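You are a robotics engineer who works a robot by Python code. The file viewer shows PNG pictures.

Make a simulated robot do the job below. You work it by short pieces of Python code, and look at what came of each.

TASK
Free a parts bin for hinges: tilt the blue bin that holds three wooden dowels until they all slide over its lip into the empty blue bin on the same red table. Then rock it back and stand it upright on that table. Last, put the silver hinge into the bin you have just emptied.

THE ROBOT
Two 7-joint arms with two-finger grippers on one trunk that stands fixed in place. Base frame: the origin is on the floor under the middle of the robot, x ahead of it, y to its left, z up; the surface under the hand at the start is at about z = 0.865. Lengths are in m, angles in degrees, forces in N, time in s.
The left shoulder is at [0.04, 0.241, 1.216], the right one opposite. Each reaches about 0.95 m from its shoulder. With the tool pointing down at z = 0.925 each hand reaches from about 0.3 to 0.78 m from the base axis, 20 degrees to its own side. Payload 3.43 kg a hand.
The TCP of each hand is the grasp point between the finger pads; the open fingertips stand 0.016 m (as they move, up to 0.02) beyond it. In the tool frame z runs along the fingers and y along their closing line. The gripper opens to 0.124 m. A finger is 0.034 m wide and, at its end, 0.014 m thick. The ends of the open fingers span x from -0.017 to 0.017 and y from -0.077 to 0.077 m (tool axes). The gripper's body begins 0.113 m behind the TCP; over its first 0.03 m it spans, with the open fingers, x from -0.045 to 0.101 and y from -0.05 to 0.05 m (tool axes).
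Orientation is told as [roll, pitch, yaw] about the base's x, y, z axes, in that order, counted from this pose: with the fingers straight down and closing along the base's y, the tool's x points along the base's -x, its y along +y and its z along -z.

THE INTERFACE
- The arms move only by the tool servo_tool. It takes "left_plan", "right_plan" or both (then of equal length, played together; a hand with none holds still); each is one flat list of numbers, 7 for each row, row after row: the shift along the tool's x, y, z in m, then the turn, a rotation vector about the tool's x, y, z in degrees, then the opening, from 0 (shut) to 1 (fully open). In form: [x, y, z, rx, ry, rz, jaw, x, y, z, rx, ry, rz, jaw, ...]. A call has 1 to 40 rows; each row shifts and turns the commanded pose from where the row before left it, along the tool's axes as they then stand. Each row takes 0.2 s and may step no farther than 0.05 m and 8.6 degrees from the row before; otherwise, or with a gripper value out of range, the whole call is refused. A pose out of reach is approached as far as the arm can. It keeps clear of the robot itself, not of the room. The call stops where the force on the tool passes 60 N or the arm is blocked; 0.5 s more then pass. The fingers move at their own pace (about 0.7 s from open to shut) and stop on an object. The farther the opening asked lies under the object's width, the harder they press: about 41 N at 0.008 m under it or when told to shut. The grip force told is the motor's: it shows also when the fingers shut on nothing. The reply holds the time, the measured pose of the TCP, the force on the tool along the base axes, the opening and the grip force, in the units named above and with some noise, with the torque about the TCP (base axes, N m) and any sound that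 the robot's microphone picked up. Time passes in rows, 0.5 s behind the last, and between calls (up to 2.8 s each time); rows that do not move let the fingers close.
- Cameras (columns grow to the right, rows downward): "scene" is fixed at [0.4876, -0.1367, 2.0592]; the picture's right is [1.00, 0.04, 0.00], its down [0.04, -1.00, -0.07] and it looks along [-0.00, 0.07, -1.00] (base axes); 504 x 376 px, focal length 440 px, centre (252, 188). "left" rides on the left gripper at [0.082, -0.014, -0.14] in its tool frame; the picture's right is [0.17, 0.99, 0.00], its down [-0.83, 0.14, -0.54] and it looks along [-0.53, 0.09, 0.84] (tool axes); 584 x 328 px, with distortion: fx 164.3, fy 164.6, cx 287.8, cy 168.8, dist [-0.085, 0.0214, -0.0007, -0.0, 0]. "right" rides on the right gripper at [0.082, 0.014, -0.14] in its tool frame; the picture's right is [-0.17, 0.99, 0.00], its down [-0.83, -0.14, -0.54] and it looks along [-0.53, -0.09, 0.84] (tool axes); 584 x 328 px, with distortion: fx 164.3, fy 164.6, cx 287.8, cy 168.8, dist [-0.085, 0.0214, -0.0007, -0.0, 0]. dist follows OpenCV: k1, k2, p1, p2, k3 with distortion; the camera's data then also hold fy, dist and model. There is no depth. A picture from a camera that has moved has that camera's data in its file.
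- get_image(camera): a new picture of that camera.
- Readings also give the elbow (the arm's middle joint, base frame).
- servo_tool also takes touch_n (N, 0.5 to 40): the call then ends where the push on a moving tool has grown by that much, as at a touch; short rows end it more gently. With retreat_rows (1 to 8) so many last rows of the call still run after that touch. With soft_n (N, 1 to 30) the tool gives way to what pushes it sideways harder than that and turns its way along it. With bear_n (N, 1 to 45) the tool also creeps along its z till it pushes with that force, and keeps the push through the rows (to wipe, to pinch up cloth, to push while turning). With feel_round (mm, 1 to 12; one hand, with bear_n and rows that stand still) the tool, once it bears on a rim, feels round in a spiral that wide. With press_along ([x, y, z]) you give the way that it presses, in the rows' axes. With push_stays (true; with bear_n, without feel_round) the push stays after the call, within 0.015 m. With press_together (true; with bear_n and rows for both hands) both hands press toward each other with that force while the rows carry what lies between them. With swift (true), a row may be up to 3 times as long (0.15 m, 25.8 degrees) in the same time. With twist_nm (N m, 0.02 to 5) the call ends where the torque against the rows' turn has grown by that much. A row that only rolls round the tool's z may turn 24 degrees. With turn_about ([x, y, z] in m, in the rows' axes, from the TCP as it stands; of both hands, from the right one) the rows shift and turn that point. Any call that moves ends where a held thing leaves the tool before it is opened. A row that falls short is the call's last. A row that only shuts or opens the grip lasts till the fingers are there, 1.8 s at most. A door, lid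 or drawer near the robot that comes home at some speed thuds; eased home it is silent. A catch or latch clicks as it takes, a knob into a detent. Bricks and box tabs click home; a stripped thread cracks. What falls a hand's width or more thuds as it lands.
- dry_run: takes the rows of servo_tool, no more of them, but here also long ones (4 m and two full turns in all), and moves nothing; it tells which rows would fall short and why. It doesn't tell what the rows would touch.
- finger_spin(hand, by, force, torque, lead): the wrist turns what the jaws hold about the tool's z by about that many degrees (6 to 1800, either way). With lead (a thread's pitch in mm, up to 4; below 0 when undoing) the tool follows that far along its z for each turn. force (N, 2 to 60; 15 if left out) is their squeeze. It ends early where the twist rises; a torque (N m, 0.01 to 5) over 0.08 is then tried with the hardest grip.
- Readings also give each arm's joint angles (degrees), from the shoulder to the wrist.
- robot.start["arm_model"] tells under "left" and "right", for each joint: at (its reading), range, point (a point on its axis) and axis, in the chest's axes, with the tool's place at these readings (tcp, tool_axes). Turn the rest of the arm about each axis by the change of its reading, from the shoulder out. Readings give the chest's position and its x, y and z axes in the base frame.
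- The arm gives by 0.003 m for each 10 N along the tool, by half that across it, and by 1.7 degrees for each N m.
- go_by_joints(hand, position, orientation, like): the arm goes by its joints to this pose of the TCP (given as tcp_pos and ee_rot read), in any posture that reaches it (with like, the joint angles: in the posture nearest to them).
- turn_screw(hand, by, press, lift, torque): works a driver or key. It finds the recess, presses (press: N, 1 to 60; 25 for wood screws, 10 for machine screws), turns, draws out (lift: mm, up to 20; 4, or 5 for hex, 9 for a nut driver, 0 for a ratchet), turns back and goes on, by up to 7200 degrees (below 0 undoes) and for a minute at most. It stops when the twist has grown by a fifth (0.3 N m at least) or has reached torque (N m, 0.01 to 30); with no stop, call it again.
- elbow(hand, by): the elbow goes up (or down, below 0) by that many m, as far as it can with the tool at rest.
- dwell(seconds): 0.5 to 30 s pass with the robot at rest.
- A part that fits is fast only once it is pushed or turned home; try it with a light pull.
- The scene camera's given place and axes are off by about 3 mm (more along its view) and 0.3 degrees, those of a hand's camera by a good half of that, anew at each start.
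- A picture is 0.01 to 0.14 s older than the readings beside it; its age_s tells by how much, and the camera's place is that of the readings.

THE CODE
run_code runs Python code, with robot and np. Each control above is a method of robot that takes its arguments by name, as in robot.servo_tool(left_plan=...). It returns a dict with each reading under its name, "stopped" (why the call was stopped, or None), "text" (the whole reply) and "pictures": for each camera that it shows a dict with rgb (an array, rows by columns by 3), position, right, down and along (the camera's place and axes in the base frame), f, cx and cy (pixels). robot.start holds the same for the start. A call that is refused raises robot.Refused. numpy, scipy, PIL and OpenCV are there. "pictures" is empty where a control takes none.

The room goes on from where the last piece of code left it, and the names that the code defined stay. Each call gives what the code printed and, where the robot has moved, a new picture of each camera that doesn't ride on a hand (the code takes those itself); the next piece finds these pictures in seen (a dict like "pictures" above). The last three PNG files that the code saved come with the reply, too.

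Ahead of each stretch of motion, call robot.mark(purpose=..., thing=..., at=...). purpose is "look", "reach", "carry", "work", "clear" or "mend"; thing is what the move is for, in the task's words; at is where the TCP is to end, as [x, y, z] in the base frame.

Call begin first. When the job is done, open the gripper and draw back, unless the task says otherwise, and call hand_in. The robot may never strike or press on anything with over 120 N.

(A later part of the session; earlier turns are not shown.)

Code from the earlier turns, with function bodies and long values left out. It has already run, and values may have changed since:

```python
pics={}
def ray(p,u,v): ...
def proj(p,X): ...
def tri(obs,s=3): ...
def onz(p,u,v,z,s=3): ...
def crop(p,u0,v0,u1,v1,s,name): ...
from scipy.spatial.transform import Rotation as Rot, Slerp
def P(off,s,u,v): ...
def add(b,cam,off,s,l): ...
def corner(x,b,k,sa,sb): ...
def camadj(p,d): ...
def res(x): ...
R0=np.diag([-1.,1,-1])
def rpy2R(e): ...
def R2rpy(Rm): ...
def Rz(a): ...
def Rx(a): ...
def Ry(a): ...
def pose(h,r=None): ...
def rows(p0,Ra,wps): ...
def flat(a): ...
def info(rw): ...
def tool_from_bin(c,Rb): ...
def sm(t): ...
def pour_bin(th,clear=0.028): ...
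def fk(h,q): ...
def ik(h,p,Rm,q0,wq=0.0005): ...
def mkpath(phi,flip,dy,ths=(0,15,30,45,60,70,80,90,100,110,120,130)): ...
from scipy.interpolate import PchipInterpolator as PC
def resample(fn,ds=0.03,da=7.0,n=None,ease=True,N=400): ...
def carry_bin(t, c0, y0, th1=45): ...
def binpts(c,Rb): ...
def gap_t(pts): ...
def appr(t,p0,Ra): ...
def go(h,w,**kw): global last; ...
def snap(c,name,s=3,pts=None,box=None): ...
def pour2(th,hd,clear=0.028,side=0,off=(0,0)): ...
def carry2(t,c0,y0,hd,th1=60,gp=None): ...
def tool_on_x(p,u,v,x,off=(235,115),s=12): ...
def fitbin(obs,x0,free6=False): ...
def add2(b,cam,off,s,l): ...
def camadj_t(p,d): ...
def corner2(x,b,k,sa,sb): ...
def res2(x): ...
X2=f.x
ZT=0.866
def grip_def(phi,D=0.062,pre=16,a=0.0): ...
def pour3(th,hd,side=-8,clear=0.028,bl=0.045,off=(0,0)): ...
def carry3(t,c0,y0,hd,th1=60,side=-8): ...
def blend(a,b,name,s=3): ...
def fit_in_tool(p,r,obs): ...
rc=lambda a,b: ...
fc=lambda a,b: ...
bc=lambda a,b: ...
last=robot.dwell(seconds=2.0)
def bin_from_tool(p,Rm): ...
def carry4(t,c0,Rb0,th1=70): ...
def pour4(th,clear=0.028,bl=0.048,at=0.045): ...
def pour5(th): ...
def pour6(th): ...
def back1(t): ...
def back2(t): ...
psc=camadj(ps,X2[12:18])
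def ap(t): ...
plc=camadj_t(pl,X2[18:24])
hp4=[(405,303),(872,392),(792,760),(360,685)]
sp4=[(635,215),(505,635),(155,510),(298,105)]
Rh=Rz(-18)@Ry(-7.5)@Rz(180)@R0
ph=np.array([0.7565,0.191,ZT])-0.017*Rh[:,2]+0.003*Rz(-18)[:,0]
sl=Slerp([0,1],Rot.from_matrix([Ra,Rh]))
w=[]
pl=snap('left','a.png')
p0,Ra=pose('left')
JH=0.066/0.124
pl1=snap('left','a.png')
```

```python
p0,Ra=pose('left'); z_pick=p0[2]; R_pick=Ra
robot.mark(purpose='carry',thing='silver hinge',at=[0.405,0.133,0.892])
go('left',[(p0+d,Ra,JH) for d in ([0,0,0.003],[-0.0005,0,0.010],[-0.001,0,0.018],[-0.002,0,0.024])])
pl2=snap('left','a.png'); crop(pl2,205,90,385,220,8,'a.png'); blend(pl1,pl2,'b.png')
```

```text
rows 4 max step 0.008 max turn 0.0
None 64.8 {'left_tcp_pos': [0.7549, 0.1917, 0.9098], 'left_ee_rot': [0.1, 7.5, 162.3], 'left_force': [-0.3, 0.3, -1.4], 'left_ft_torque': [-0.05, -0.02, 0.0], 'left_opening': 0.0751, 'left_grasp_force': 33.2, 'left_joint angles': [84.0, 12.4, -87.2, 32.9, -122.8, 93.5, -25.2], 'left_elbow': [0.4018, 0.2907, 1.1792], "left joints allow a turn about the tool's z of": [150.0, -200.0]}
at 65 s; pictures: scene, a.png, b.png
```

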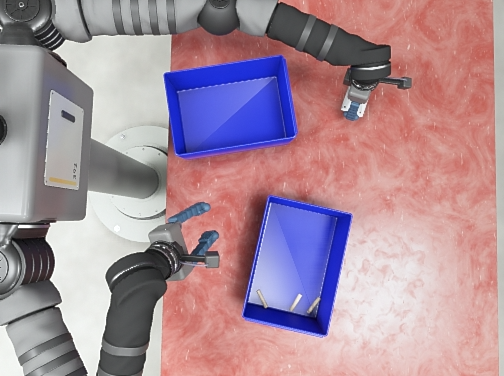

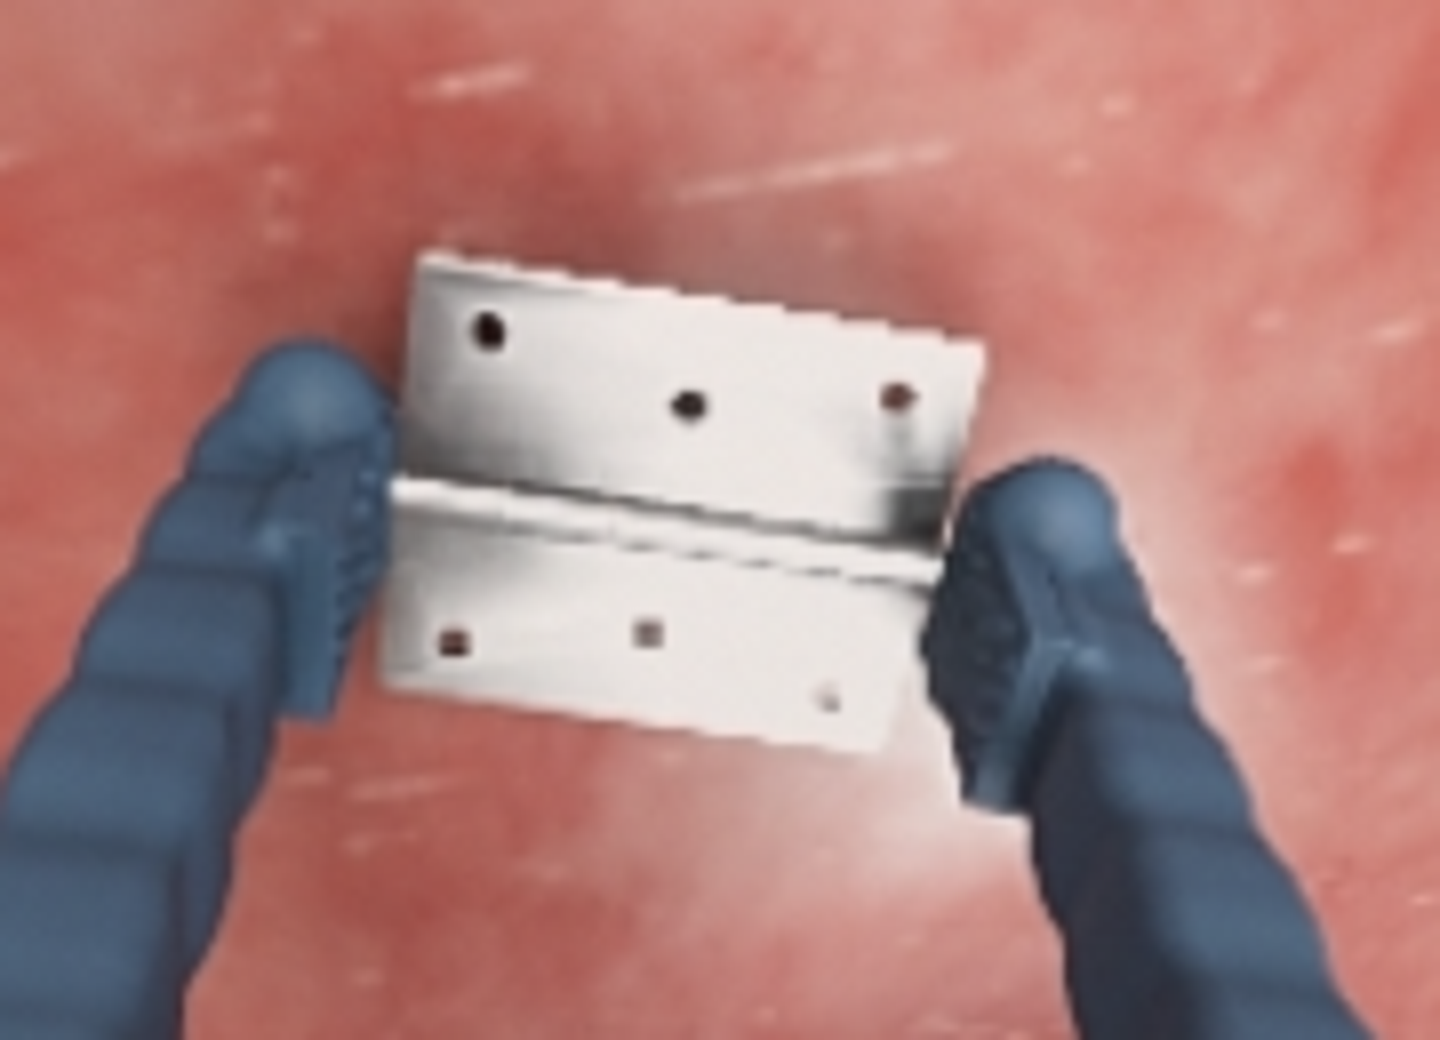

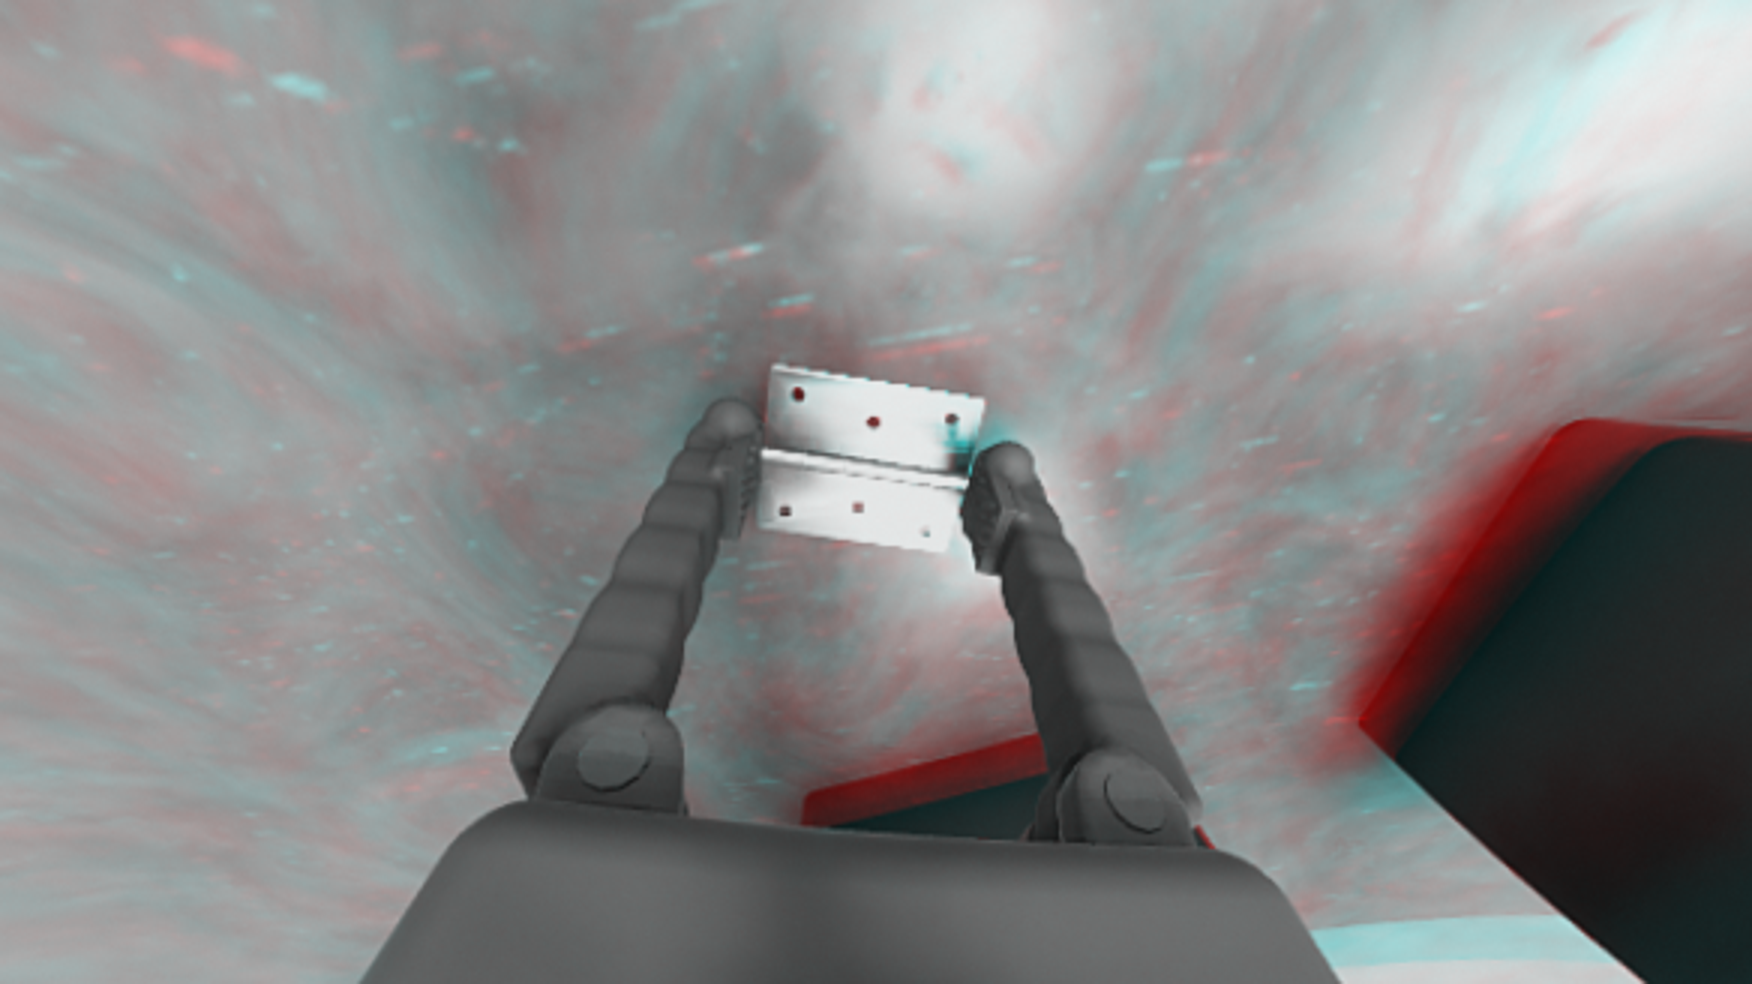

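```python
p0,Ra=pose('left')
k=PC(np.linspace(0,1,7),[p0,[0.728,0.187,0.995],[0.65,0.174,1.058],[0.53,0.153,1.066],[0.445,0.139,1.03],[0.419,0.135,0.965],[0.415,0.134,0.902]])
w=resample(lambda t:(k(t),Rz(18*sm(t*1.25))@R_pick,JH),ds=0.032,da=6)
print(np.array([x[0] for x in w]))
dr=robot.dry_run(left_plan=flat(rows(p0,Ra,w)))['text'];print(dr)
assert 'every row' in dr
robot.mark(purpose='carry',thing='silver hinge',at=[0.415,0.134,0.89])
go('left',w)
if last['stopped'] is None and last['left_opening']>0.072:
    p0,Ra=pose('left')
    go('left',[(np.r_[p0[:2],z],Ra,JH) for z in np.arange(p0[2]-0.003,0.883,-0.002)],touch_n=2.5)
pl=snap('left','a.png')
```

```text
[[0.7543 0.1916 0.9203]
 [0.7506 0.1909 0.9411]
 [0.7407 0.1892 0.9695]
 [0.7272 0.1869 0.9964]
 [0.7093 0.1839 1.0205]
 [0.6873 0.1802 1.0407]
 [0.6613 0.1759 1.0551]
 [0.6321 0.1709 1.0603]
 [0.6024 0.1657 1.063 ]
 [0.5728 0.1604 1.0648]
 [0.5431 0.1552 1.0659]
 [0.5134 0.1502 1.0645]
 [0.4849 0.1455 1.0559]
 [0.4587 0.1412 1.0418]
 [0.438  0.1379 1.0204]
 [0.4255 0.1361 0.9931]
 [0.4189 0.135  0.9637]
 [0.4162 0.1343 0.9337]
 [0.4151 0.134  0.9126]
 [0.415  0.134  0.902 ]]
every row is in reach
rows 20 max step 0.0302 max turn 1.59
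None 69.4 {'left_tcp_pos': [0.4163, 0.1383, 0.902], 'left_ee_rot': [-0.2, 7.7, -180.0], 'left_force': [0.3, -0.6, -0.1], 'left_ft_torque': [0.01, 0.01, 0.02], 'left_opening': 0.0751, 'left_grasp_force': 33.6, 'left_joint angles': [77.8, 42.5, -89.4, 127.7, -144.0, 108.1, 50.7], 'left_elbow': [0.3246, 0.4664, 1.1566], "left joints allow a turn about the tool's z of": [250.0, -140.0]}
rows 9 max step 0.003 max turn 0.0
stopped in row 7 (left hand): the force on the tool changed by as much as was asked; the commanded pose now lies on the row's line, as far along as the tool got 71.4 {'left_tcp_pos': [0.4175, 0.1348, 0.8898], 'left_ee_rot': [-0.1, 7.7, -180.0], 'left_force': [0.3, -0.7, -0.3], 'left_ft_torque': [-0.04, 0.03, 0.01], 'left_opening': 0.0751, 'left_grasp_force': 33.9, 'left_joint angles': [76.5, 42.1, -90.0, 126.9, -145.2, 107.0, 51.2], 'left_elbow': [0.3282, 0.4611, 1.1449], "left joints allow a turn about the tool's z of": [260.0, -140.0]}
at 71 s; pictures: scene, a.png
```

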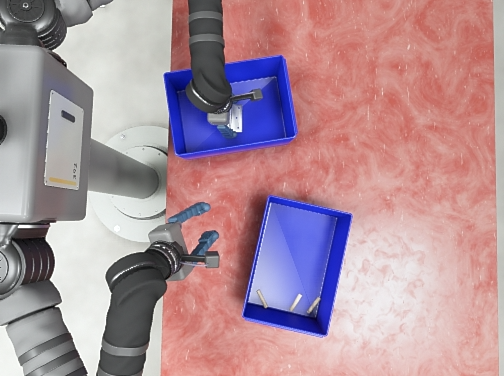

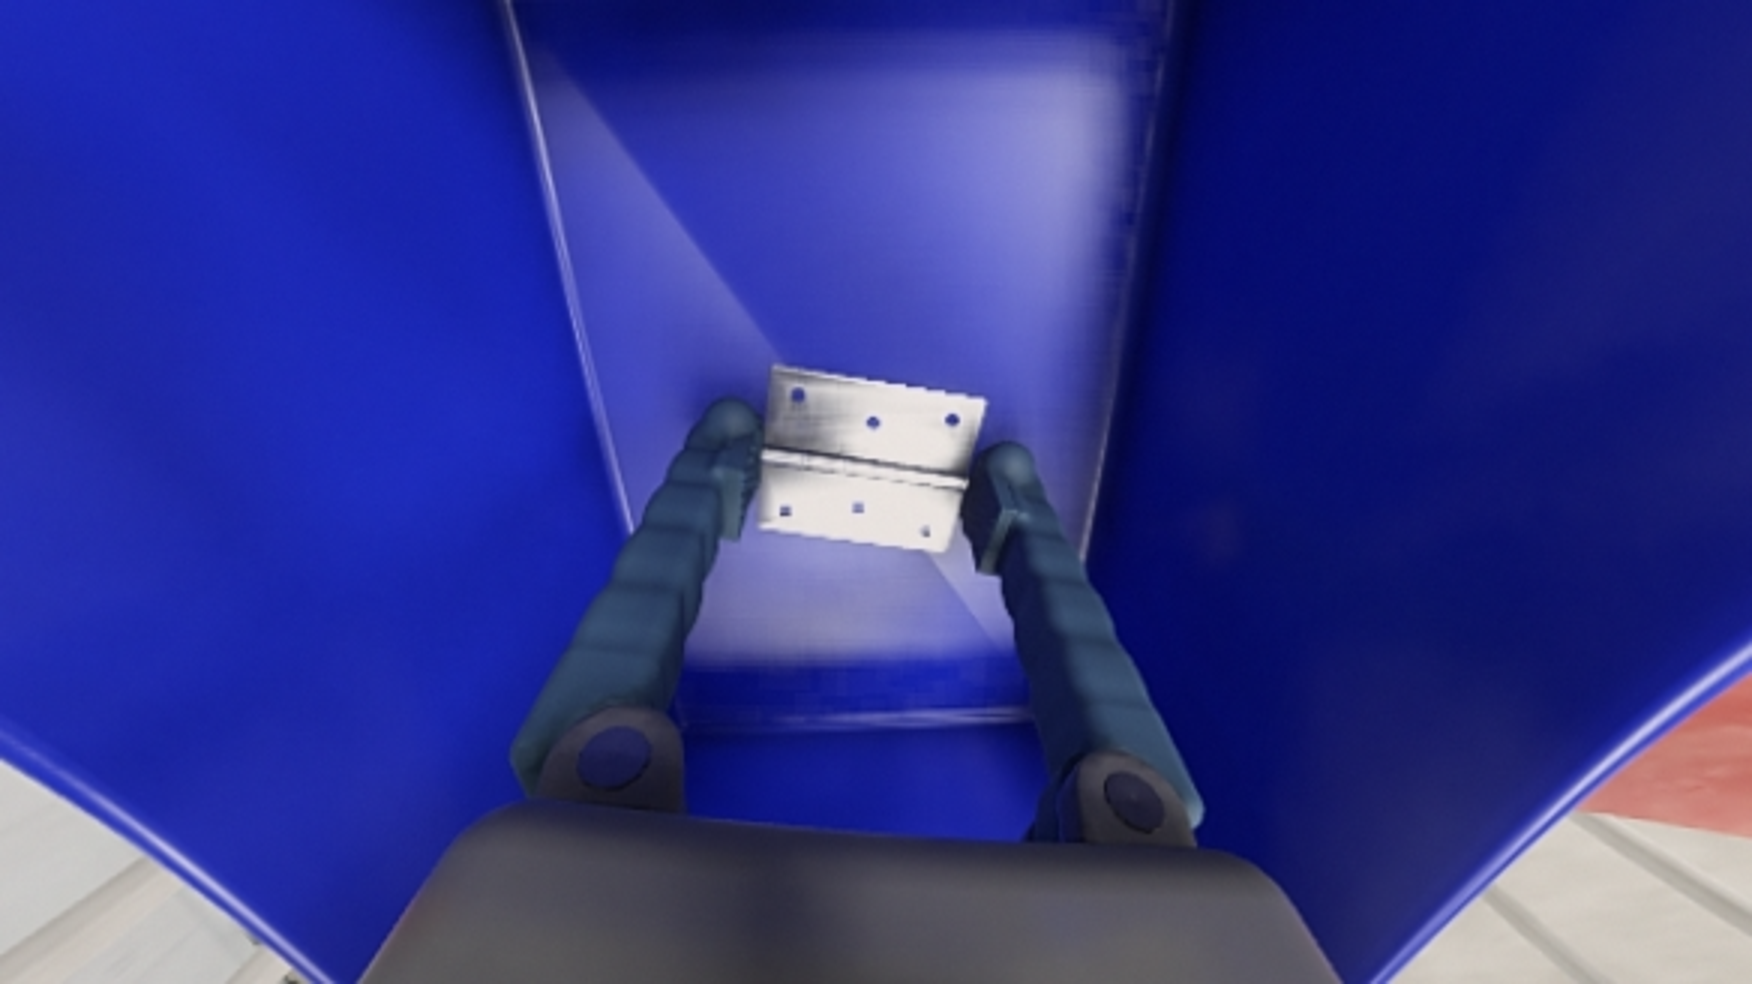

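```python
p0,Ra=pose('left')
w=[(p0+[0,0,0.0005],Ra,0.78)]*3
for d,j in (([0,0,0.012],.78),([0,0,0.04],.78),([0,0,0.078],.78),([0,0,0.118],.78),([0,0.004,0.158],.78),([0,0.016,0.196],.9),([0,0.036,0.228],1),([0,0.06,0.252],1),([0,0.078,0.266],1),([0,0.086,0.272],1)):
    w.append((p0+d,Ra,j))
dr=robot.dry_run(left_plan=flat(rows(p0,Ra,w)))['text'];print(dr)
assert 'every row' in dr
robot.mark(purpose='clear',thing='silver hinge',at=[float(v) for v in w[-1][0]])
go('left',w); print([l for l in last['text'].split('\n') if not l.startswith(('left','right','chest'))])
pl=snap('left','a.png'); ps=snap('scene','b.png',s=4,box=(120,20,400,350)); blend(pics['scene'],ps,'c.png')
```

```text
every row is in reach
rows 13 max step 0.0402 max turn 0.0
None 74.8 {'left_tcp_pos': [0.4177, 0.22, 1.1623], 'left_ee_rot': [0.0, 7.3, -180.0], 'left_force': [-0.9, -0.1, 0.1], 'left_ft_torque': [0.0, -0.03, -0.02], 'left_opening': 0.1241, 'left_grasp_force': 0.1, 'left_joint angles': [109.1, 53.2, -78.5, 122.2, -119.7, 130.3, 24.7], 'left_elbow': [0.2704, 0.5179, 1.2992], "left joints allow a turn about the tool's z of": [200.0, -170.0]}
['clock: 74.8']
at 75 s; pictures: scene, a.png, b.png, c.png
```

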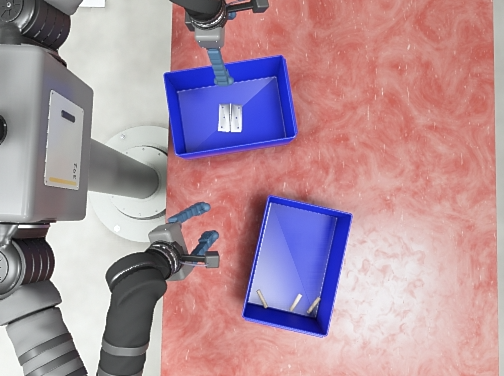

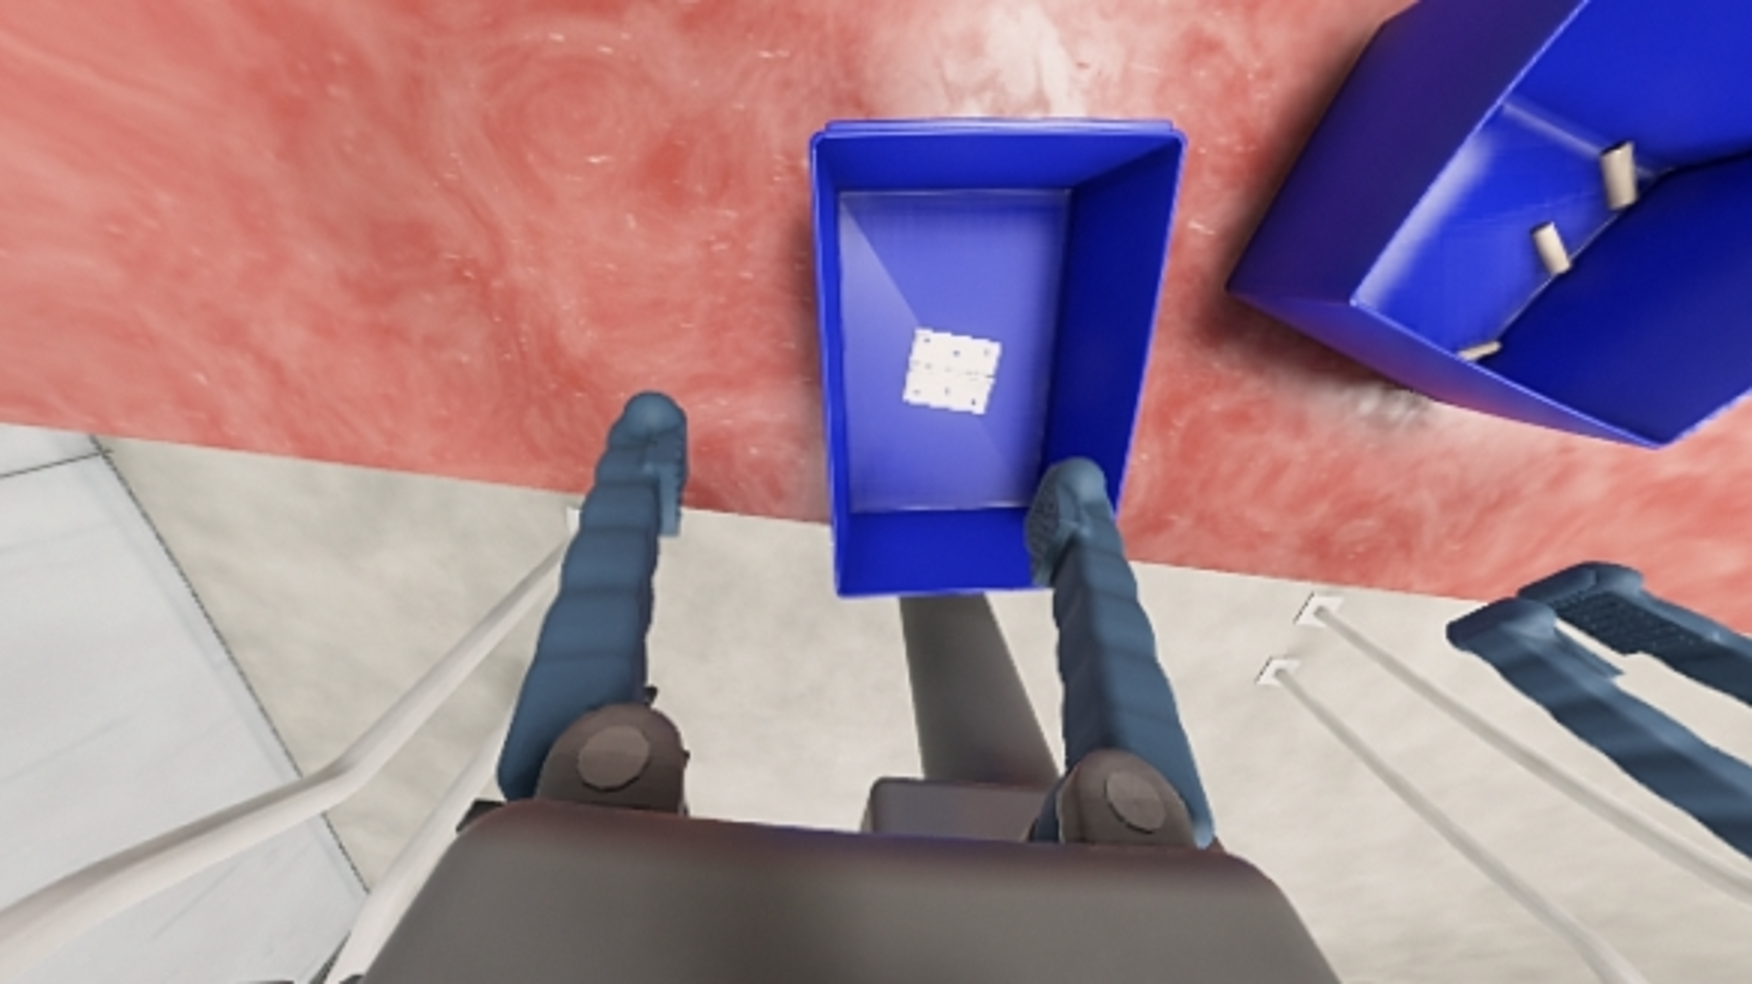

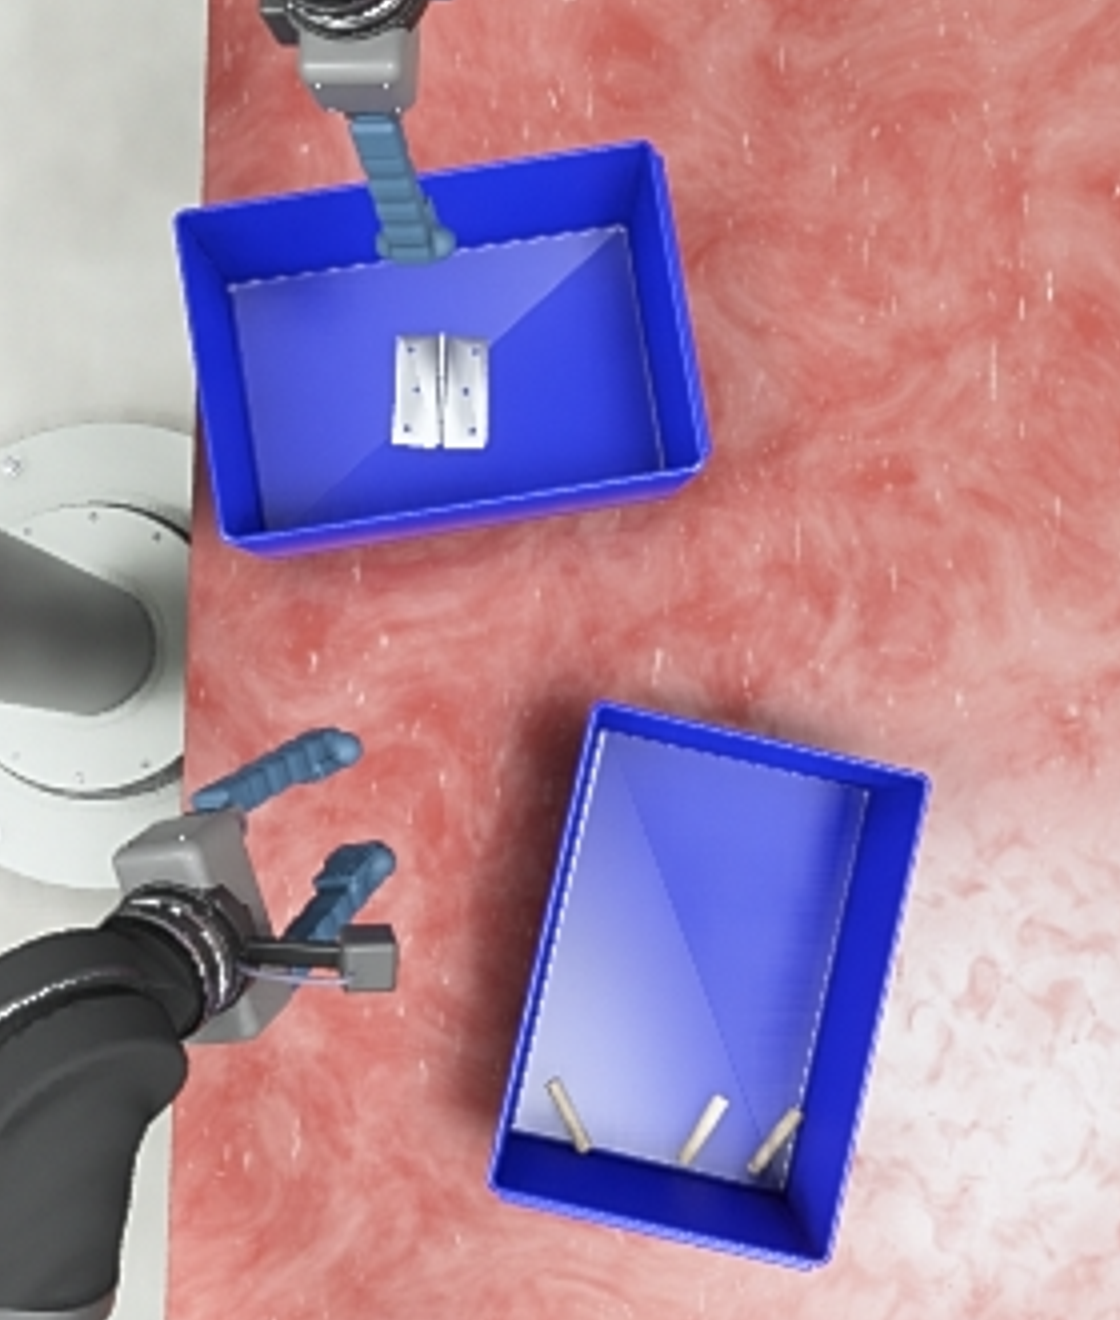

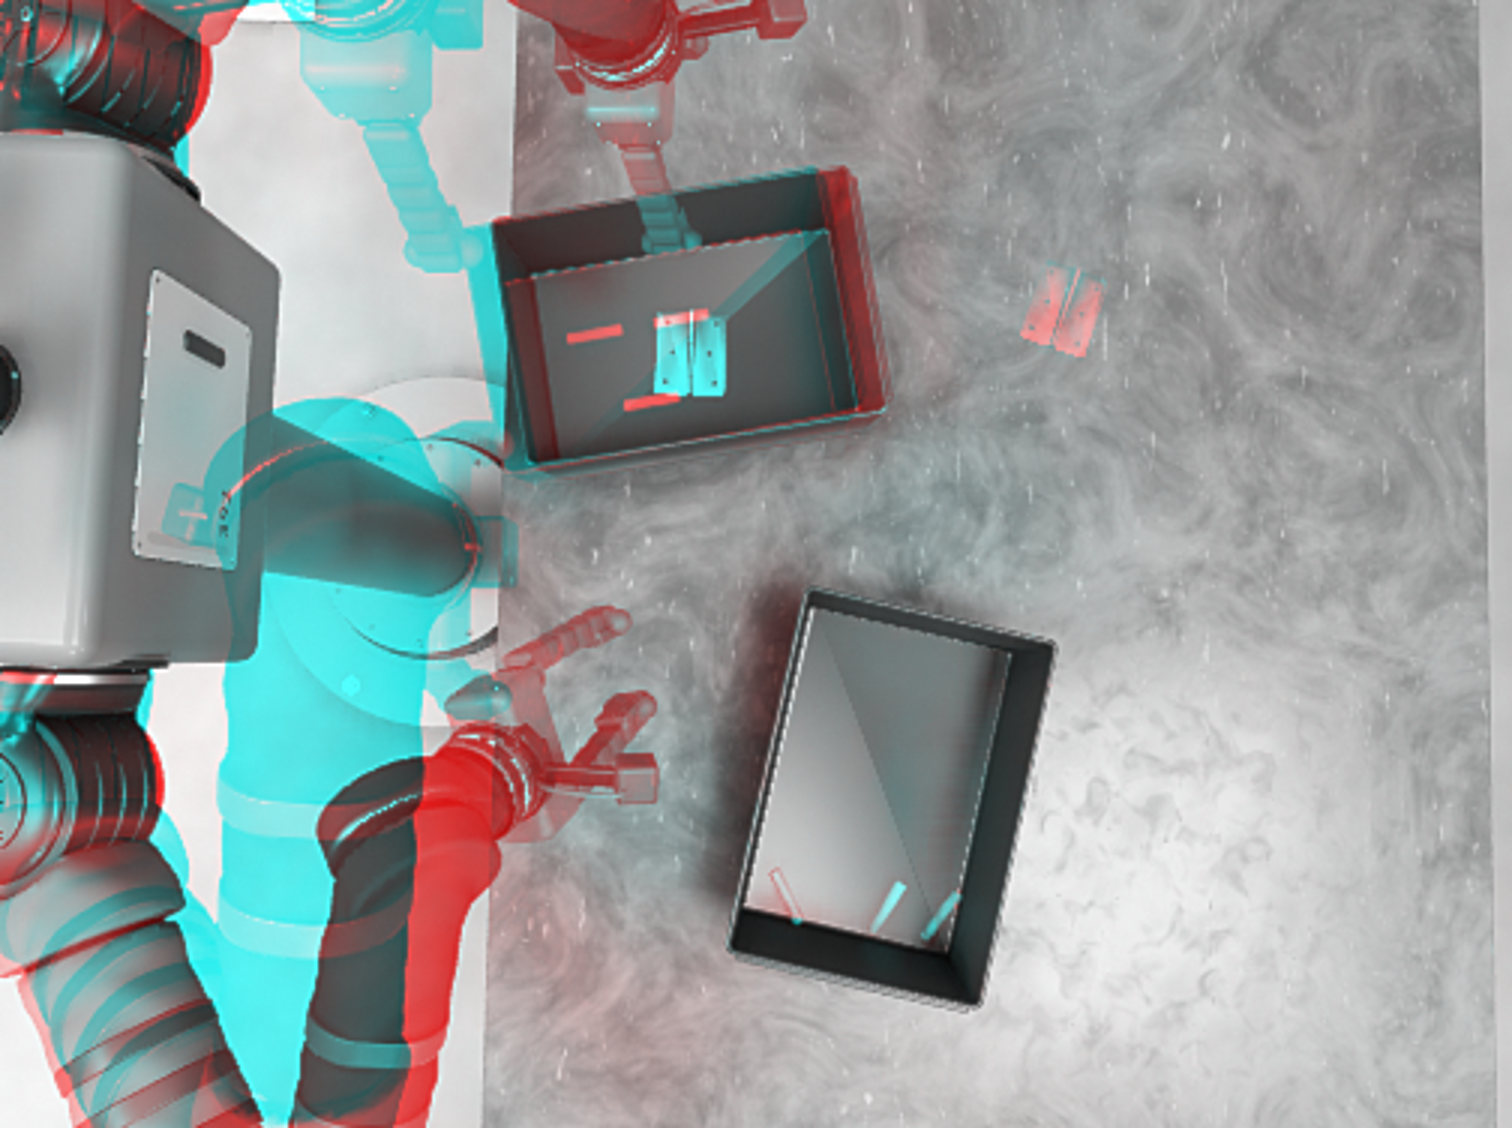

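Request:
hand_in()

```text
Handed in.
```

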